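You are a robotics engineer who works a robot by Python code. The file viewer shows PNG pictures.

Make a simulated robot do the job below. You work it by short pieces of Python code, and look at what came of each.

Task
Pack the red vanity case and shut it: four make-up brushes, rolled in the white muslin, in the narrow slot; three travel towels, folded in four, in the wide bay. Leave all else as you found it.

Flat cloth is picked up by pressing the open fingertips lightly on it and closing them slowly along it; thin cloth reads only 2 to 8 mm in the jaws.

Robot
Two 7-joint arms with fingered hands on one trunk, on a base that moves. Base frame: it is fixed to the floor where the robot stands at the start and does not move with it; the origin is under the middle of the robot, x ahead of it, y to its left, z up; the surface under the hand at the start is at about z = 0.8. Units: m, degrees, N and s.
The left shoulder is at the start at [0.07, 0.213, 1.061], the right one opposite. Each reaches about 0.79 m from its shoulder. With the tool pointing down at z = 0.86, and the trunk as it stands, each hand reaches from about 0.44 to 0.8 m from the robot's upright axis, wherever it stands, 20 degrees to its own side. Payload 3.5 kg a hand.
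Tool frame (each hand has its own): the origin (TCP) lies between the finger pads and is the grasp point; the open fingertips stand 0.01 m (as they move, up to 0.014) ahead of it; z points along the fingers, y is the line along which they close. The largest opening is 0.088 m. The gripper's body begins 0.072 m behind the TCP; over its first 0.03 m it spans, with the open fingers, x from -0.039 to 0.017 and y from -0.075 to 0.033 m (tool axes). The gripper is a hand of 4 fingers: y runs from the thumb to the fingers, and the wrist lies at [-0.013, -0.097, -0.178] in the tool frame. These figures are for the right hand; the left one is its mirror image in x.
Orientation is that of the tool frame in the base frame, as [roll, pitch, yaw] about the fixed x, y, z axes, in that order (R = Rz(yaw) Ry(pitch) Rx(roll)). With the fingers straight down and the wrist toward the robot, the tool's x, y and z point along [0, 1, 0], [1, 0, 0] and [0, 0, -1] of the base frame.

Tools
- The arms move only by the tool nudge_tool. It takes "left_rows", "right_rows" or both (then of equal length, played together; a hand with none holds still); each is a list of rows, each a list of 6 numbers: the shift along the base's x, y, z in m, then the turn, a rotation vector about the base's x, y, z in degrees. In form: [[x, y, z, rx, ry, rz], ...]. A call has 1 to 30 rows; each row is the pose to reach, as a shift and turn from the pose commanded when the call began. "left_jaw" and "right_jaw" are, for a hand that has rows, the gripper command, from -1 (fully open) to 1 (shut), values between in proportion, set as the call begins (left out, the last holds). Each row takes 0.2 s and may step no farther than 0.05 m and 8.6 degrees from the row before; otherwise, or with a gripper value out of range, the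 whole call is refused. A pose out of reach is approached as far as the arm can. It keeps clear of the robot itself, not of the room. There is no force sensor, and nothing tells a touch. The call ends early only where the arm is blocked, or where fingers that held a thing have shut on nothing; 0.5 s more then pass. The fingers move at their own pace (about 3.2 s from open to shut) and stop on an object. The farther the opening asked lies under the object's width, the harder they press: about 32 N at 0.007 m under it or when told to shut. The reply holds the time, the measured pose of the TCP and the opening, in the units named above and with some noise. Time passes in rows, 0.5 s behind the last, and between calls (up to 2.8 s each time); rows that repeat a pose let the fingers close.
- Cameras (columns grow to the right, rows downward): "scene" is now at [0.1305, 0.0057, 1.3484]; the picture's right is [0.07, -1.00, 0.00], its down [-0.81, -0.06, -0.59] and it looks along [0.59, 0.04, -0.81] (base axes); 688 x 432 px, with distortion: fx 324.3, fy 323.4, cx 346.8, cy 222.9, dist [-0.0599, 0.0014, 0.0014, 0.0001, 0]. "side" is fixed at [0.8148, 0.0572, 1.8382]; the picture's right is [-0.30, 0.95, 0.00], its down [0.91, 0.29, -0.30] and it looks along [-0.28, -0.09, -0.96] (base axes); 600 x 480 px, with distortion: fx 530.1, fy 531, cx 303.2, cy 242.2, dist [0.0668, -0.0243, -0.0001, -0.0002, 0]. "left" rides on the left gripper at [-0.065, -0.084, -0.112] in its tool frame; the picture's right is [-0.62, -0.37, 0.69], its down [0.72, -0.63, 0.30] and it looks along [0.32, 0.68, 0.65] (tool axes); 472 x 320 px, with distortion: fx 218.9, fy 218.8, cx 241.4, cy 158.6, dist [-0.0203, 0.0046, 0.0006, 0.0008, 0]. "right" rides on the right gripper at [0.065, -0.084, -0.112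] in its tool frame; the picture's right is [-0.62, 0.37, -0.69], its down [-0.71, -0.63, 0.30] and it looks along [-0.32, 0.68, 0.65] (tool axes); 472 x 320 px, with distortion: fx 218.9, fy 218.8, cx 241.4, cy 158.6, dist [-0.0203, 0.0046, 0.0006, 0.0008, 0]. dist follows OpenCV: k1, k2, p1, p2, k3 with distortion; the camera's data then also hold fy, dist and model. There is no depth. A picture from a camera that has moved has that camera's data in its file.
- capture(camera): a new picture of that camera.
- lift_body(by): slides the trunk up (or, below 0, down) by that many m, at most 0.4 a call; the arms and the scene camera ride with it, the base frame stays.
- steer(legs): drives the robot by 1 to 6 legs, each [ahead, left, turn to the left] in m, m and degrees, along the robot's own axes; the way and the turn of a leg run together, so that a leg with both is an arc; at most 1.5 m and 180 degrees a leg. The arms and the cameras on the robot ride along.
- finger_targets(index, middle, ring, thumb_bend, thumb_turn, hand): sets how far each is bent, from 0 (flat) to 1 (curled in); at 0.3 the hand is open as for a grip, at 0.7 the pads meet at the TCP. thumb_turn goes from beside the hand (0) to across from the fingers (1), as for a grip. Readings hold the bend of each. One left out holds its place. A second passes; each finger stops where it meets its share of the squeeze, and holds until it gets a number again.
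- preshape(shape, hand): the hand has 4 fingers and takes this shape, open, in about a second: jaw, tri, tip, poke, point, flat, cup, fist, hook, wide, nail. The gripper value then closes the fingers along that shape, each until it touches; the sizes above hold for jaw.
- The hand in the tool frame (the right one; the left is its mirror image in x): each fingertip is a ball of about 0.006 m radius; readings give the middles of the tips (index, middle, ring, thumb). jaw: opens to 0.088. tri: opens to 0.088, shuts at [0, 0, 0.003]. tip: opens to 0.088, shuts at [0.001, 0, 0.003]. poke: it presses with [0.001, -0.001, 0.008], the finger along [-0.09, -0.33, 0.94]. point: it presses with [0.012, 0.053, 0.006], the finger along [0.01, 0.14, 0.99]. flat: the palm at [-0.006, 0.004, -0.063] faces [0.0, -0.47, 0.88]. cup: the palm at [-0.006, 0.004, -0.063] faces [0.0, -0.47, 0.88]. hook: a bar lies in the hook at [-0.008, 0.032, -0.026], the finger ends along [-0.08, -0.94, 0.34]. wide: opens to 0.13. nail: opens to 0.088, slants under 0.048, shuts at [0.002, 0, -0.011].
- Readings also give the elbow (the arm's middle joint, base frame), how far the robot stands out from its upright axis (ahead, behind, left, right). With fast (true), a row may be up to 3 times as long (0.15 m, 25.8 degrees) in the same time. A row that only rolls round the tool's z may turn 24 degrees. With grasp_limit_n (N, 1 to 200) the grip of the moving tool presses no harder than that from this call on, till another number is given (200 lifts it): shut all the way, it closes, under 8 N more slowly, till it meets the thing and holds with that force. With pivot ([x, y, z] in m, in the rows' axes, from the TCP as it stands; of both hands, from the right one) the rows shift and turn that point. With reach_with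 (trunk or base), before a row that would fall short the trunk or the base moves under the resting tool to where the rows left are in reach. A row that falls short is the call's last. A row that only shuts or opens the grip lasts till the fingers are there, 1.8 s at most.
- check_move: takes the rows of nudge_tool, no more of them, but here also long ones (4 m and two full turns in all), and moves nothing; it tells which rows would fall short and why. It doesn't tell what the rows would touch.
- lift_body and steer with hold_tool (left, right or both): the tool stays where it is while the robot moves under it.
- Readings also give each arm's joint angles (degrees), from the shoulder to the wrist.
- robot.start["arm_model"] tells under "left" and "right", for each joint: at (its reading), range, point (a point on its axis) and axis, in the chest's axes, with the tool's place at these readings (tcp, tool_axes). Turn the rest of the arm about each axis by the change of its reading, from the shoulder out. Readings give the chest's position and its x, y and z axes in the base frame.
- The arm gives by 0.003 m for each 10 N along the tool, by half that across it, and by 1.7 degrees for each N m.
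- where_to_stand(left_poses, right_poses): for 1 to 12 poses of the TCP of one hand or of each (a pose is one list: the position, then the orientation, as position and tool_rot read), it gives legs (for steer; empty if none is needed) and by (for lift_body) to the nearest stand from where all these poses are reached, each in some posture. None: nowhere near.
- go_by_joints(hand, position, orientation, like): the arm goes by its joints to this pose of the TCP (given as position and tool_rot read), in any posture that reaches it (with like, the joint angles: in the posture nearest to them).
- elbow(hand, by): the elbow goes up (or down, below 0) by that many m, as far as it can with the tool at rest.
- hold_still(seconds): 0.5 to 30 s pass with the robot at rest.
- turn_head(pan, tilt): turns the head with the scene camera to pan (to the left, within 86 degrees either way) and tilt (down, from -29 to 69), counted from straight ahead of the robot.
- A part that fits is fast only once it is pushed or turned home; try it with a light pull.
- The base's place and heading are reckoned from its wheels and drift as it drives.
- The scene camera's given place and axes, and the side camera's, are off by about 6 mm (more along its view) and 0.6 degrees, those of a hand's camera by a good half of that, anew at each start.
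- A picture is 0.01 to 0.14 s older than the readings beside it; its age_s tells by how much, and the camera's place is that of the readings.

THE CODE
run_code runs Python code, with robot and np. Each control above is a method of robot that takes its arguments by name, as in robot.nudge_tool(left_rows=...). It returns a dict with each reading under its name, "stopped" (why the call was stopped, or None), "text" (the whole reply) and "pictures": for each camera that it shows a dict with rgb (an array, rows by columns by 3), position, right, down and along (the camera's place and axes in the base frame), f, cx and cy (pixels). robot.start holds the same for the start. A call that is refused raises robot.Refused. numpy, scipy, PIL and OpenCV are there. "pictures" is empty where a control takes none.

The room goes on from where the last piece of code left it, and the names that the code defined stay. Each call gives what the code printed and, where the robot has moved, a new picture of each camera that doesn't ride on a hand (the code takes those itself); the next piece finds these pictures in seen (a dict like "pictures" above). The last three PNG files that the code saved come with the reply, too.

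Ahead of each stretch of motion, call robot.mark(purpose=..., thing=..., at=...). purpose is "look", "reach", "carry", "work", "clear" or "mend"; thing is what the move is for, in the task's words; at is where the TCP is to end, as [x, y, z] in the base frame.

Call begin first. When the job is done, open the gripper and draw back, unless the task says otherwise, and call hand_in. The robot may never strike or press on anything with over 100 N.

Request:
begin()

```text
The code runs in /workdir/runs/start0.
time_s: 0.0
left_position: [0.4623, 0.3198, 1.0139]
left_tool_rot: [179.7, 0.0, 89.9]
left_gripper_width: 0.0876
left_shape: jaw
left_bend: [0.3, 0.3, 0.3, 0.3, 0.97]
left_fingertips: [[-0.0047, 0.0487, 0.003], [0.0095, 0.0499, 0.0032], [0.0232, 0.0497, 0.0008], [0.0001, -0.0503, 0.0012]]
left_joint angles: [161.8, -12.4, -44.7, 119.5, -43.3, -13.4, -9.1]
left_elbow: [0.181, 0.169, 1.3328]
right_position: [0.5533, -0.0821, 0.9813]
right_tool_rot: [-179.6, -0.2, 90.3]
right_gripper_width: 0.0876
right_shape: jaw
right_bend: [0.3, 0.3, 0.3, 0.3, 0.97]
right_fingertips: [[0.0049, 0.049, 0.0016], [-0.0088, 0.0497, 0.0028], [-0.0229, 0.05, 0.0], [0.0001, -0.0503, 0.0013]]
right_joint angles: [141.4, 13.4, 48.8, 99.0, 50.5, -8.6, -6.7]
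right_elbow: [0.267, -0.2601, 1.2782]
trunk travel left (down, up): [-0.624, 0.216]
robot x, y, heading: [-0.0008, -0.0013, -0.0]
stands out: [0.62, 0.26, 0.38, 0.33]
chest position: [0.003, 0.0002, 1.0611]
chest axes: [[1.0, 0.0, -0.0029], [0.0, 1.0, -0.0003], [0.0029, 0.0003, 1.0]]
head pan, tilt: [3.9, 53.8]
at 0 s; pictures: scene, side
```

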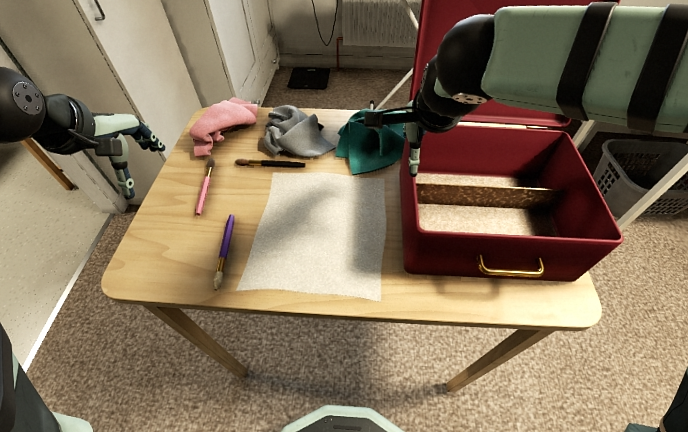

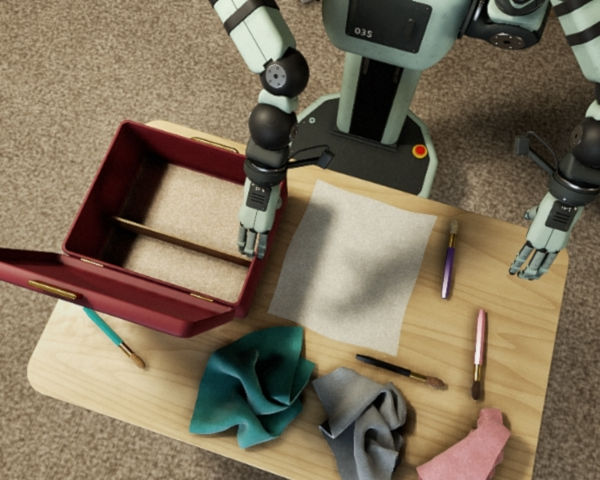

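```python
import cv2, json
from PIL import Image
print(robot.start.keys())
for k,v in robot.start.items():
    if k not in('pictures','text'): print(k, v)
for n,p in robot.start['pictures'].items():
    print(n,{k:v for k,v in p.items() if k!='rgb'})
def save(p,name,s=2,crop=None):
    im=p['rgb'] if isinstance(p,dict) else p
    if crop: im=im[crop[1]:crop[3],crop[0]:crop[2]]
    im=cv2.resize(np.ascontiguousarray(im),None,fx=s,fy=s,interpolation=cv2.INTER_CUBIC)
    Image.fromarray(im).save(name)
P=robot.start['pictures']
save(P['scene'],'a.png',2); save(P['side'],'b.png',2.2)
```

```text
dict_keys(['stopped', 'text', 'time_s', 'left_position', 'left_tool_rot', 'left_gripper_width', 'left_shape', 'left_bend', 'left_fingertips', 'left_joint angles', 'left_elbow', 'right_position', 'right_tool_rot', 'right_gripper_width', 'right_shape', 'right_bend', 'right_fingertips', 'right_joint angles', 'right_elbow', 'trunk travel left (down, up)', 'robot x, y, heading', 'stands out', 'chest position', 'chest axes', 'head pan, tilt', 'pictures', 'arm_model'])
stopped None
time_s 0.0
left_position [0.4623, 0.3198, 1.0139]
left_tool_rot [179.7, 0.0, 89.9]
left_gripper_width 0.0876
left_shape jaw
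left_bend [0.3, 0.3, 0.3, 0.3, 0.97]
left_fingertips [[-0.0047, 0.0487, 0.003], [0.0095, 0.0499, 0.0032], [0.0232, 0.0497, 0.0008], [0.0001, -0.0503, 0.0012]]
left_joint angles [161.8, -12.4, -44.7, 119.5, -43.3, -13.4, -9.1]
left_elbow [0.181, 0.169, 1.3328]
right_position [0.5533, -0.0821, 0.9813]
right_tool_rot [-179.6, -0.2, 90.3]
right_gripper_width 0.0876
right_shape jaw
right_bend [0.3, 0.3, 0.3, 0.3, 0.97]
right_fingertips [[0.0049, 0.049, 0.0016], [-0.0088, 0.0497, 0.0028], [-0.0229, 0.05, 0.0], [0.0001, -0.0503, 0.0013]]
right_joint angles [141.4, 13.4, 48.8, 99.0, 50.5, -8.6, -6.7]
right_elbow [0.267, -0.2601, 1.2782]
trunk travel left (down, up) [-0.624, 0.216]
robot x, y, heading [-0.0008, -0.0013, -0.0]
stands out [0.62, 0.26, 0.38, 0.33]
chest position [0.003, 0.0002, 1.0611]
chest axes [[1.0, 0.0, -0.0029], [0.0, 1.0, -0.0003], [0.0029, 0.0003, 1.0]]
head pan, tilt [3.9, 53.8]
arm_model {'left': {'at': [161.78, -12.42, -44.66, 119.54, -43.31, -13.35, -9.1], 'range': [[-66.0, 170.0], [-23.0, 147.0], [-147.0, 147.0], [2.0, 144.0], [-84.0, 84.0], [-115.0, 115.0], [-172.0, 172.0]], 'point': [[0.0669, 0.145, 0.0004], [0.0669, 0.2125, 0.0004], [0.0937, 0.1935, 0.0826], [0.1772, 0.1688, 0.2722], [0.3014, 0.3291, 0.1783], [0.3575, 0.3317, 0.1326], [0.3911, 0.3316, 0.0891]], 'axis': [[0.0, -1.0, -0.0003], [-0.9508, -0.0001, 0.3099], [-0.3027, 0.2153, -0.9285], [-0.6209, 0.6945, 0.3635], [0.6199, 0.1512, 0.77], [0.1227, -0.9879, 0.0952], [-0.611, 0.0004, 0.7916]], 'slides': [False, False, False, False, False, False, False], 'tcp': [0.4564, 0.3191, -0.0441], 'tool_axes': [[0.0025, 1.0, 0.0014], [0.9999, -0.0025, 0.0115], [0.0115, 0.0014, -0.9999]]}, 'right': {'at': [141.45, 13.41, 48.76, 99.05, 50.47, -8.63, -6.71], 'range': [[-66.0, 170.0], [-23.0, 147.0], [-147.0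, 147.0], [2.0, 144.0], [-84.0, 84.0], [-115.0, 115.0], [-172.0, 172.0]], 'point': [[0.0669, -0.1458, 0.0003], [0.0669, -0.2132, 0.0003], [0.1204, -0.2338, 0.0678], [0.2633, -0.2606, 0.2174], [0.3991, -0.0957, 0.1518], [0.4507, -0.0965, 0.1011], [0.4838, -0.0962, 0.0572]], 'axis': [[0.0, -1.0, -0.0003], [0.7838, 0.0002, -0.621], [0.604, -0.2322, 0.7624], [-0.4945, 0.641, 0.587], [-0.6948, 0.1143, -0.7101], [-0.088, -0.9934, -0.0738], [0.6015, 0.006, -0.7989]], 'slides': [False, False, False, False, False, False, False], 'tcp': [0.5474, -0.0828, -0.0767], 'tool_axes': [[-0.0054, 1.0, 0.0035], [1.0, 0.0054, -0.0004], [-0.0004, 0.0035, -1.0]]}}
scene {'position': array([0.1305, 0.0057, 1.3484]), 'right': array([ 6.800e-02, -9.977e-01,  1.000e-04]), 'down': array([-0.8068, -0.0551, -0.5882]), 'along': array([ 0.5868,  0.0399, -0.8087]), 'f': 324.3, 'cx': 346.8, 'cy': 222.9, 'fy': 323.4, 'dist': array([-0.0599,  0.0014,  0.0014,  0.0001,  0.    ]), 'model': 'radial', 'age_s': 0.136}
right {'position': array([ 0.4702, -0.0186,  1.0945]), 'right': array([ 0.3766, -0.6205,  0.6879]), 'down': array([-0.6282, -0.7168, -0.3027]), 'along': array([ 0.6809, -0.3181, -0.6597]), 'f': 218.9, 'cx': 241.4, 'cy': 158.6, 'fy': 218.8, 'dist': array([-0.0203,  0.0046,  0.0006,  0.0008,  0.    ]), 'model': 'radial', 'age_s': 0.109}
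left {'position': array([0.378 , 0.2536, 1.1262]), 'right': array([-0.3661, -0.6181, -0.6957]), 'down': array([-0.6269,  0.7163, -0.3066]), 'along': array([ 0.6878,  0.3238, -0.6497]), 'f': 218.9, 'cx': 241.4, 'cy': 158.6, 'fy': 218.8, 'dist': array([-0.0203,  0.0046,  0.0006,  0.0008,  0.    ]), 'model': 'radial', 'age_s': 0.126}
side {'position': array([0.8148, 0.0572, 1.8382]), 'right': array([-0.3044,  0.9525,  0.    ]), 'down': array([ 0.9098,  0.2907, -0.2962]), 'along': array([-0.2822, -0.0902, -0.9551]), 'f': 530.1, 'cx': 303.2, 'cy': 242.2, 'fy': 531.0, 'dist': array([ 0.0668, -0.0243, -0.0001, -0.0002,  0.    ]), 'model': 'radial', 'age_s': 0.111}
at 0 s; pictures: a.png, b.png
```

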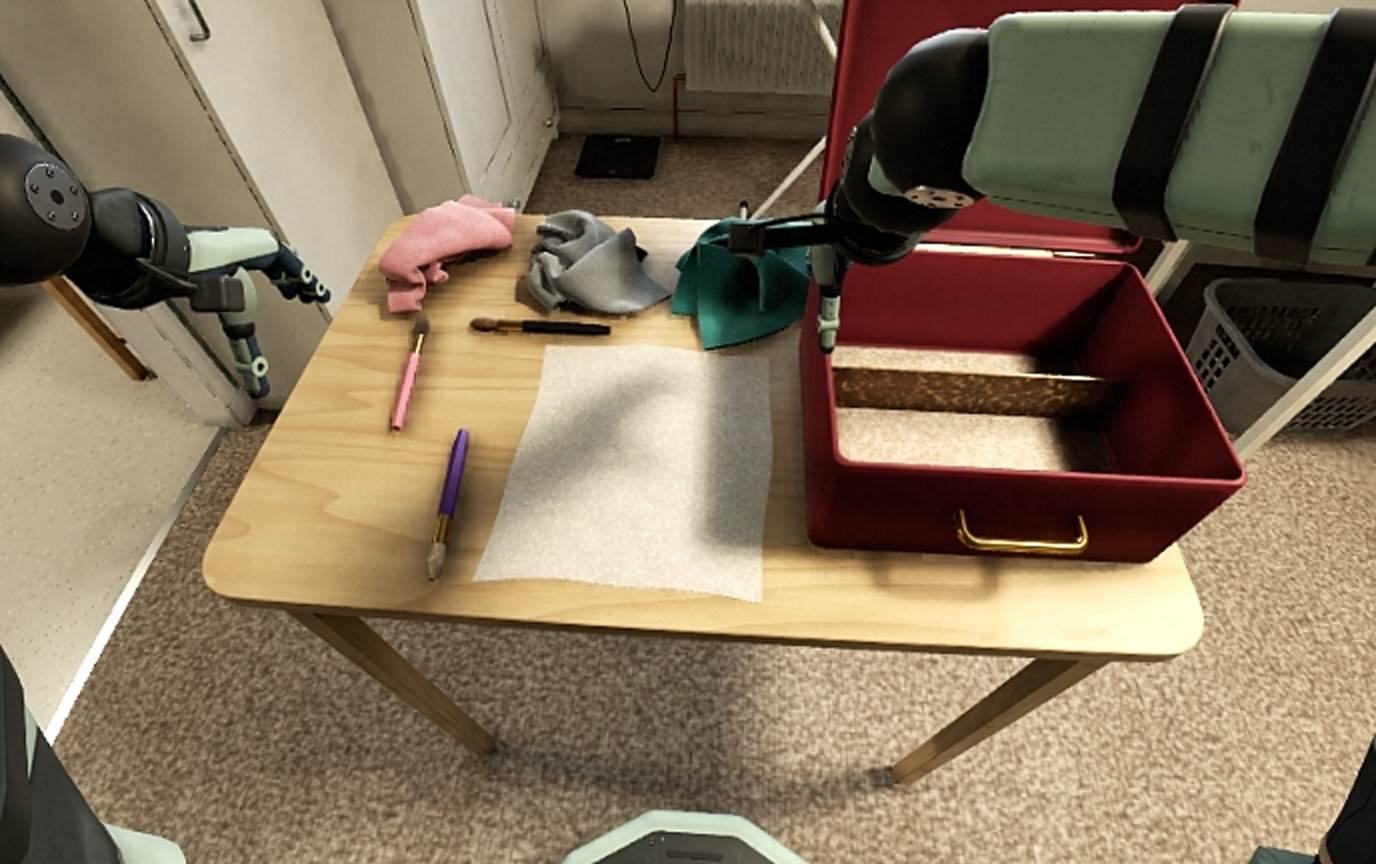

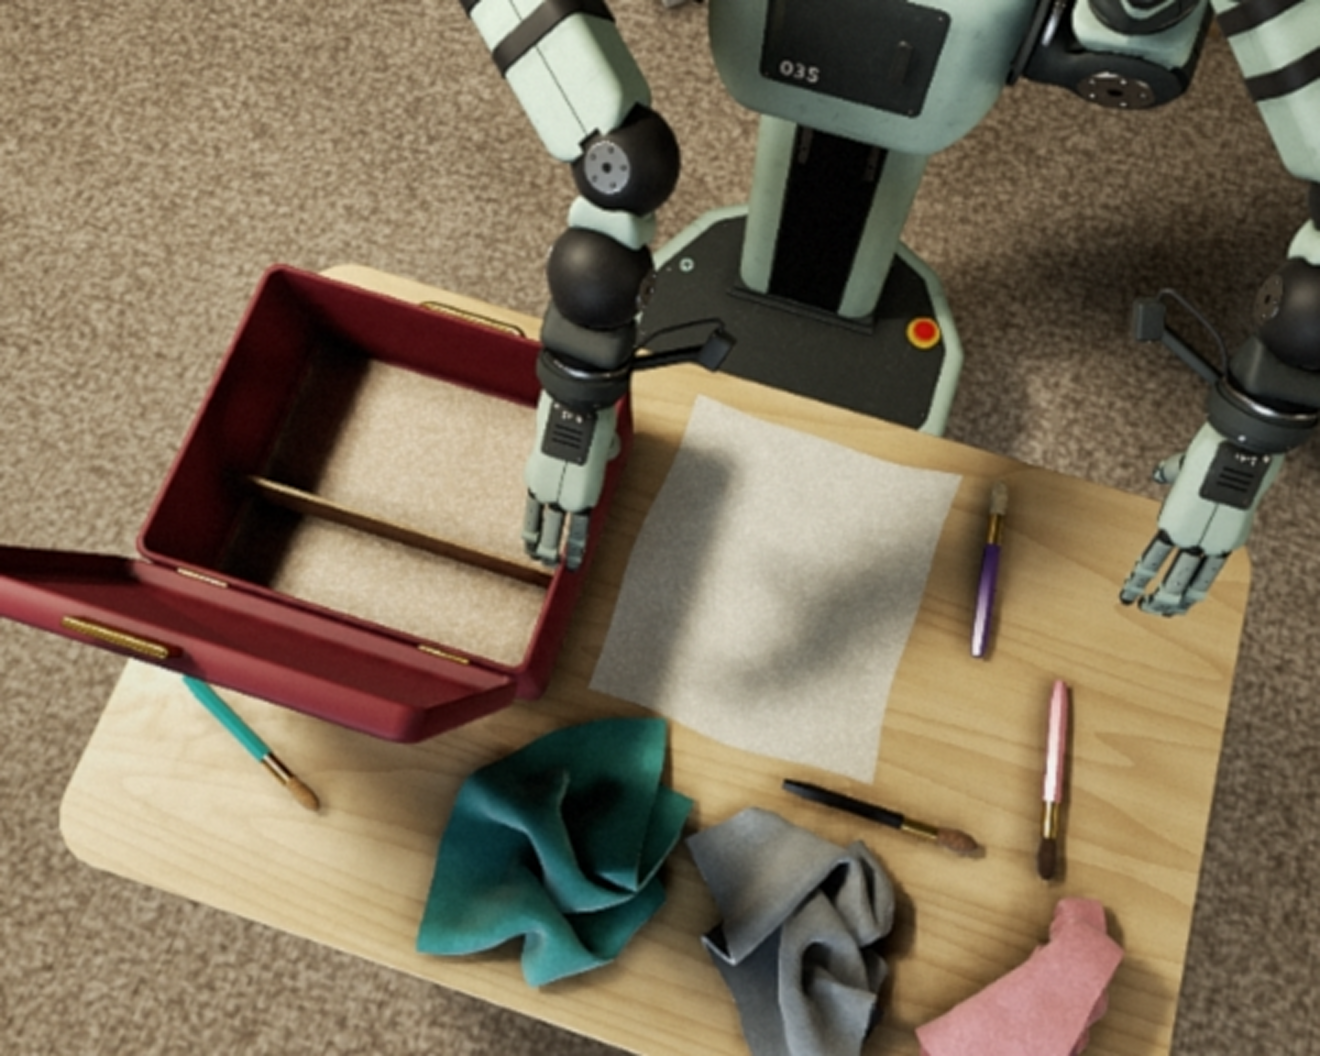

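```python
def K_(p): return np.array([[p['f'],0,p['cx']],[0,p.get('fy',p['f']),p['cy']],[0,0,1.]])
def ray(p,u,v):
    x=cv2.undistortPoints(np.array([[[u,v]]],float),K_(p),np.array(p['dist'],float))[0,0]
    d=np.array(p['right'])*x[0]+np.array(p['down'])*x[1]+np.array(p['along'])
    return np.array(p['position'],float),d/np.linalg.norm(d)
def onz(p,u,v,z):
    o,d=ray(p,u,v); return o+d*(z-o[2])/d[2]
def proj(p,X):
    X=np.atleast_2d(np.array(X,float))-p['position']
    R=np.array([p['right'],p['down'],p['along']])
    C=X@R.T
    return cv2.projectPoints(C,np.zeros(3),np.zeros(3),K_(p),np.array(p['dist'],float))[0][:,0]
def tri(*obs):
    A=np.zeros((3,3));b=np.zeros(3);rs=[]
    for p,u,v in obs:
        o,d=ray(p,u,v);M=np.eye(3)-np.outer(d,d);A+=M;b+=M@o;rs.append((o,d))
    X=np.linalg.solve(A,b)
    return X.round(4),[round(float(np.linalg.norm(np.cross(X-o,d))),4) for o,d in rs]
S=P['scene'];D=P['side']
def t2(a,b): return tri((S,a[0]/2-.25,a[1]/2-.25),(D,b[0]/2.2-.27,b[1]/2.2-.27))
pts={'mus_nearL':((474,581),(962,477)),'mus_nearR':((762,602),(699,394)),'mus_farL':((546,345),(873,781)),'mus_farR':((769,356),(590,686)),
'purple_end':((463,429),(979,657)),'purple_tip':((432,579),(1000,484)),'pink_end':((396,431),(1061,680)),'pink_tip':((424,316),(1047,880)),
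'black_end':((611,330),(783,786)),'black_tip':((470,324),(982,851)),'case_frontR':((1243,478),(274,268)),'case_backR':((1131,263),(141,546)),
'teal_corner':((706,349),(665,717)),'gray_corner':((672,293),(688,838)),'pink_corner':((390,313),(1104,902))}
for k,(a,b) in pts.items(): print(k,t2(a,b))
save(P['left'],'a.png',2.5); save(P['right'],'b.png',2.5)
```

```text
mus_nearL (array([0.3655, 0.2157, 0.7961]), [0.009, 0.009])
mus_nearR (array([ 0.3629, -0.0475,  0.796 ]), [0.0077, 0.0077])
mus_farL (array([0.6658, 0.2079, 0.8001]), [0.0101, 0.0101])
mus_farR (array([ 0.6651, -0.0545,  0.8008]), [0.009, 0.009])
purple_end (array([0.5315, 0.2692, 0.8055]), [0.0097, 0.0097])
purple_tip (array([0.3627, 0.2516, 0.8012]), [0.0104, 0.0104])
pink_end (array([0.5275, 0.3436, 0.8009]), [0.0098, 0.0098])
pink_tip (array([0.6992, 0.3657, 0.8071]), [0.0104, 0.0104])
black_end (array([0.6948, 0.1345, 0.8013]), [0.0099, 0.0099])
black_tip (array([0.6936, 0.309 , 0.8021]), [0.0089, 0.0089])
case_frontR (array([ 0.4278, -0.4167,  0.9382]), [0.0056, 0.0056])
case_backR (array([ 0.6896, -0.4126,  0.9431]), [0.0077, 0.0077])
teal_corner (array([0.6705, 0.0186, 0.8017]), [0.0098, 0.0098])
gray_corner (array([0.7625, 0.0678, 0.805 ]), [0.0088, 0.0088])
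pink_corner (array([0.7019, 0.4122, 0.8073]), [0.0087, 0.0087])
at 0 s; pictures: a.png, b.png
```

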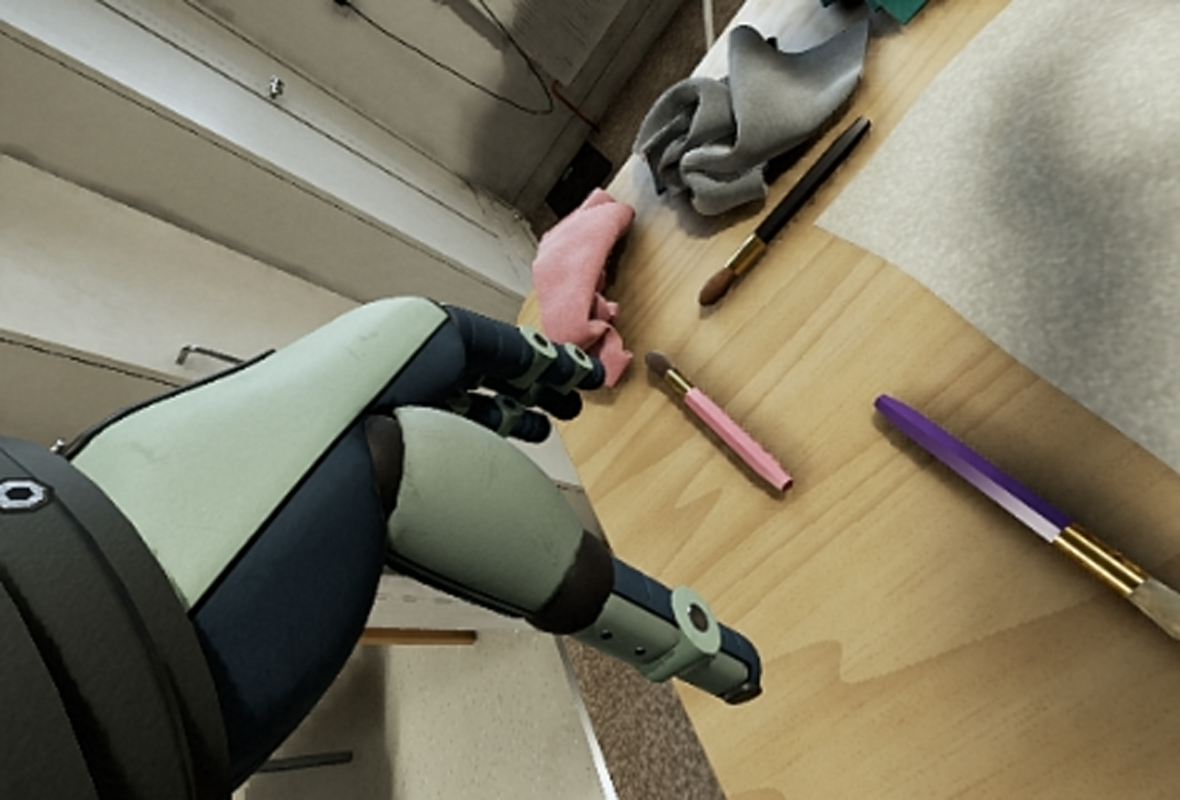

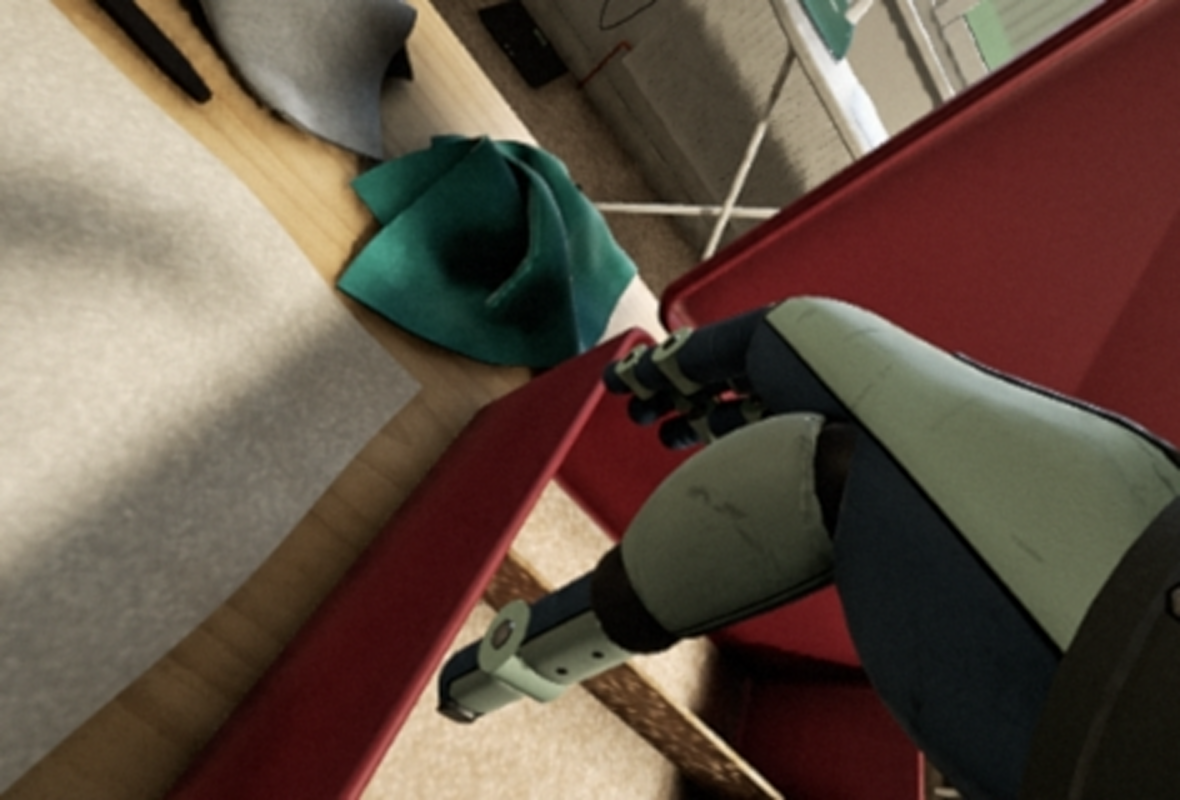

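```python
def cap(c,n=3):
    ims=[]
    for i in range(n):
        r=robot.capture(camera=c); p=r['pictures'][c]; ims.append(p['rgb'].astype(float))
    p=dict(p); p['rgb']=np.clip(np.mean(ims,0),0,255).astype(np.uint8); 
    global last; last=r
    return p
C0={c:cap(c,4) for c in('scene','side','left','right')}
print(last['text'])
for c in C0: print(c,C0[c]['position'],C0[c]['along'])
def zoom(p,name,box,s=4,step=20,gamma=1.0):
    im=p['rgb'][box[1]:box[3],box[0]:box[2]]
    if gamma!=1: im=(255*(im/255.)**gamma).astype(np.uint8)
    im=cv2.resize(np.ascontiguousarray(im),None,fx=s,fy=s,interpolation=cv2.INTER_CUBIC)
    for u in range((box[0]//step+1)*step,box[2],step):
        x=int((u-box[0]+.5)*s); cv2.line(im,(x,0),(x,8),(255,255,0),1); cv2.putText(im,str(u),(x-12,20),0,.4,(255,255,0),1)
    for v in range((box[1]//step+1)*step,box[3],step):
        y=int((v-box[1]+.5)*s); cv2.line(im,(0,y),(8,y),(255,255,0),1); cv2.putText(im,str(v),(10,y+4),0,.4,(255,255,0),1)
    if name: Image.fromarray(im).save(name)
    return im
zoom(C0['scene'],'a.png',(90,80,430,320),4)
zoom(C0['side'],'b.png',(0,100,320,420),4,gamma=.7)
zoom(C0['side'],'c.png',(260,160,600,480),4)
```

```text
taken
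scene [0.1305 0.0057 1.3484] [ 0.5868  0.0399 -0.8087]
side [0.8148 0.0572 1.8382] [-0.2822 -0.0902 -0.9551]
left [0.378  0.2536 1.1262] [ 0.6878  0.3238 -0.6497]
right [ 0.4702 -0.0186  1.0945] [ 0.6809 -0.3181 -0.6597]
at 0 s; pictures: a.png, b.png, c.png
```

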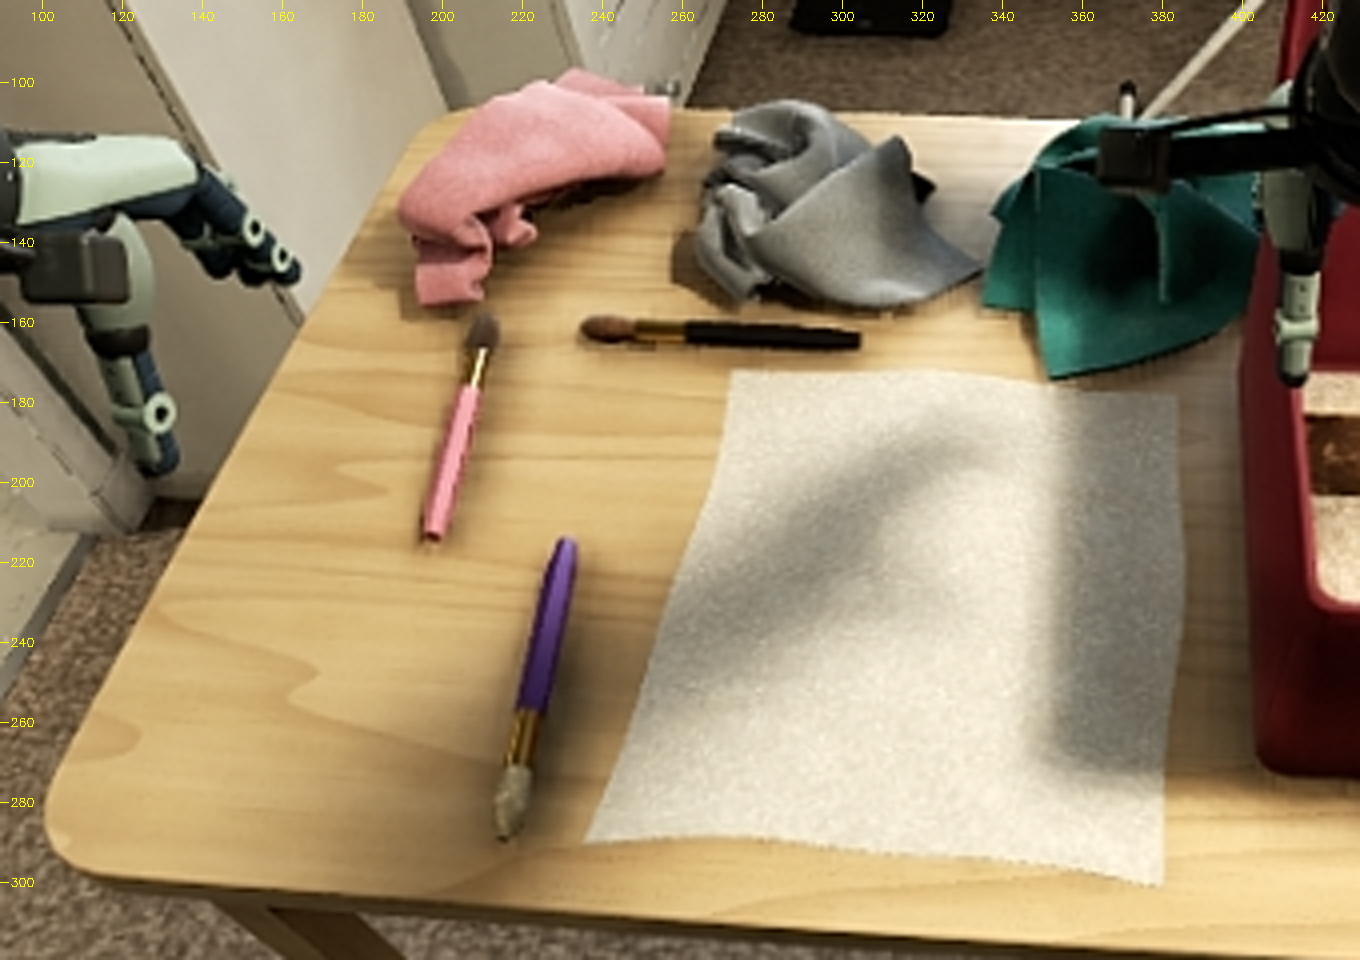

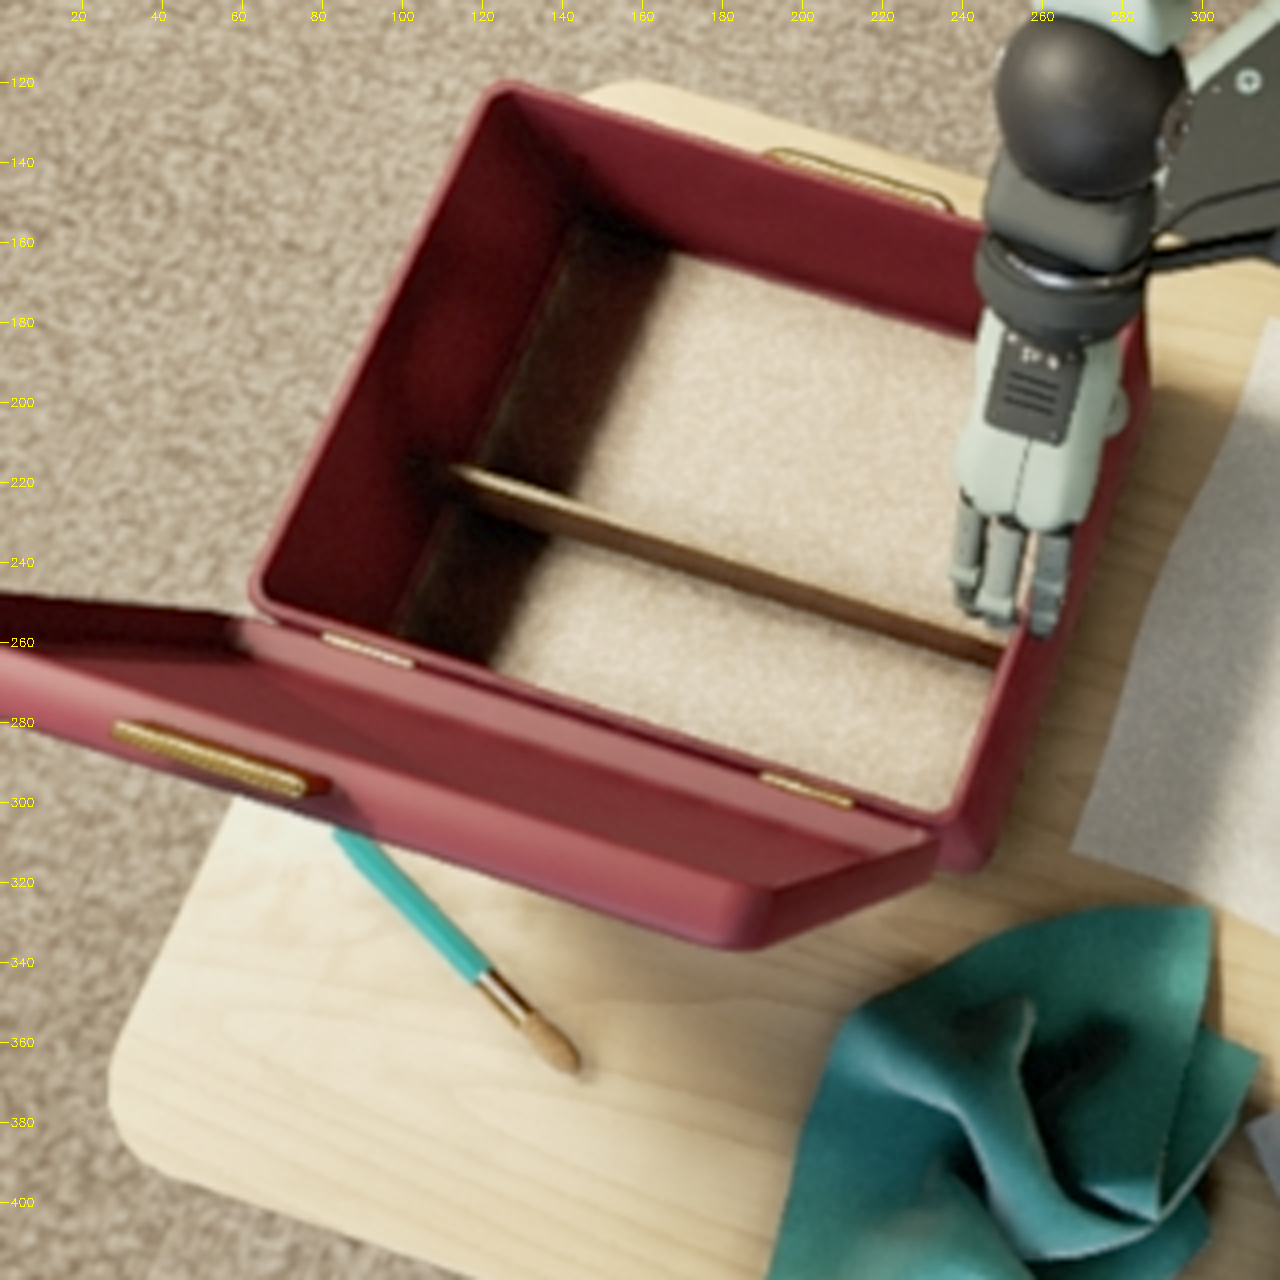

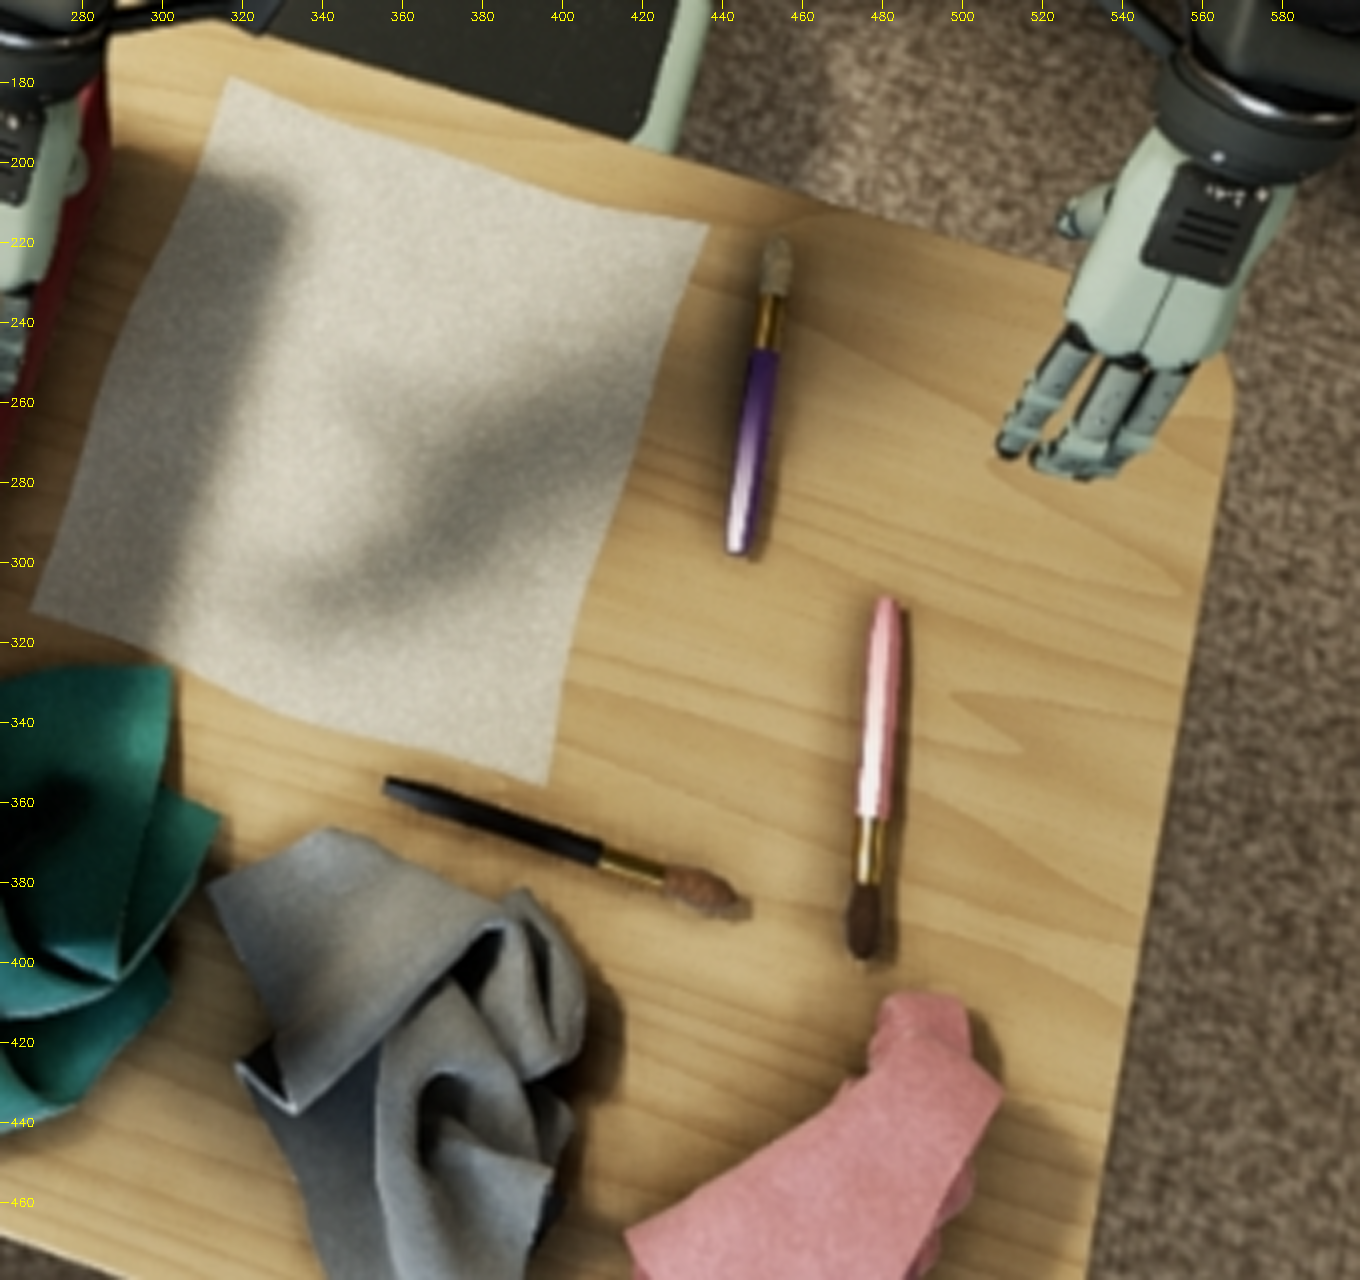

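```python
zoom(C0['left'],'a.png',(200,0,472,300),4)
zoom(C0['right'],'b.png',(0,0,320,320),4,gamma=.8)
zoom(C0['scene'],'c.png',(380,0,688,340),4,gamma=.7)
```

```text
at 0 s; pictures: a.png, b.png, c.png
```

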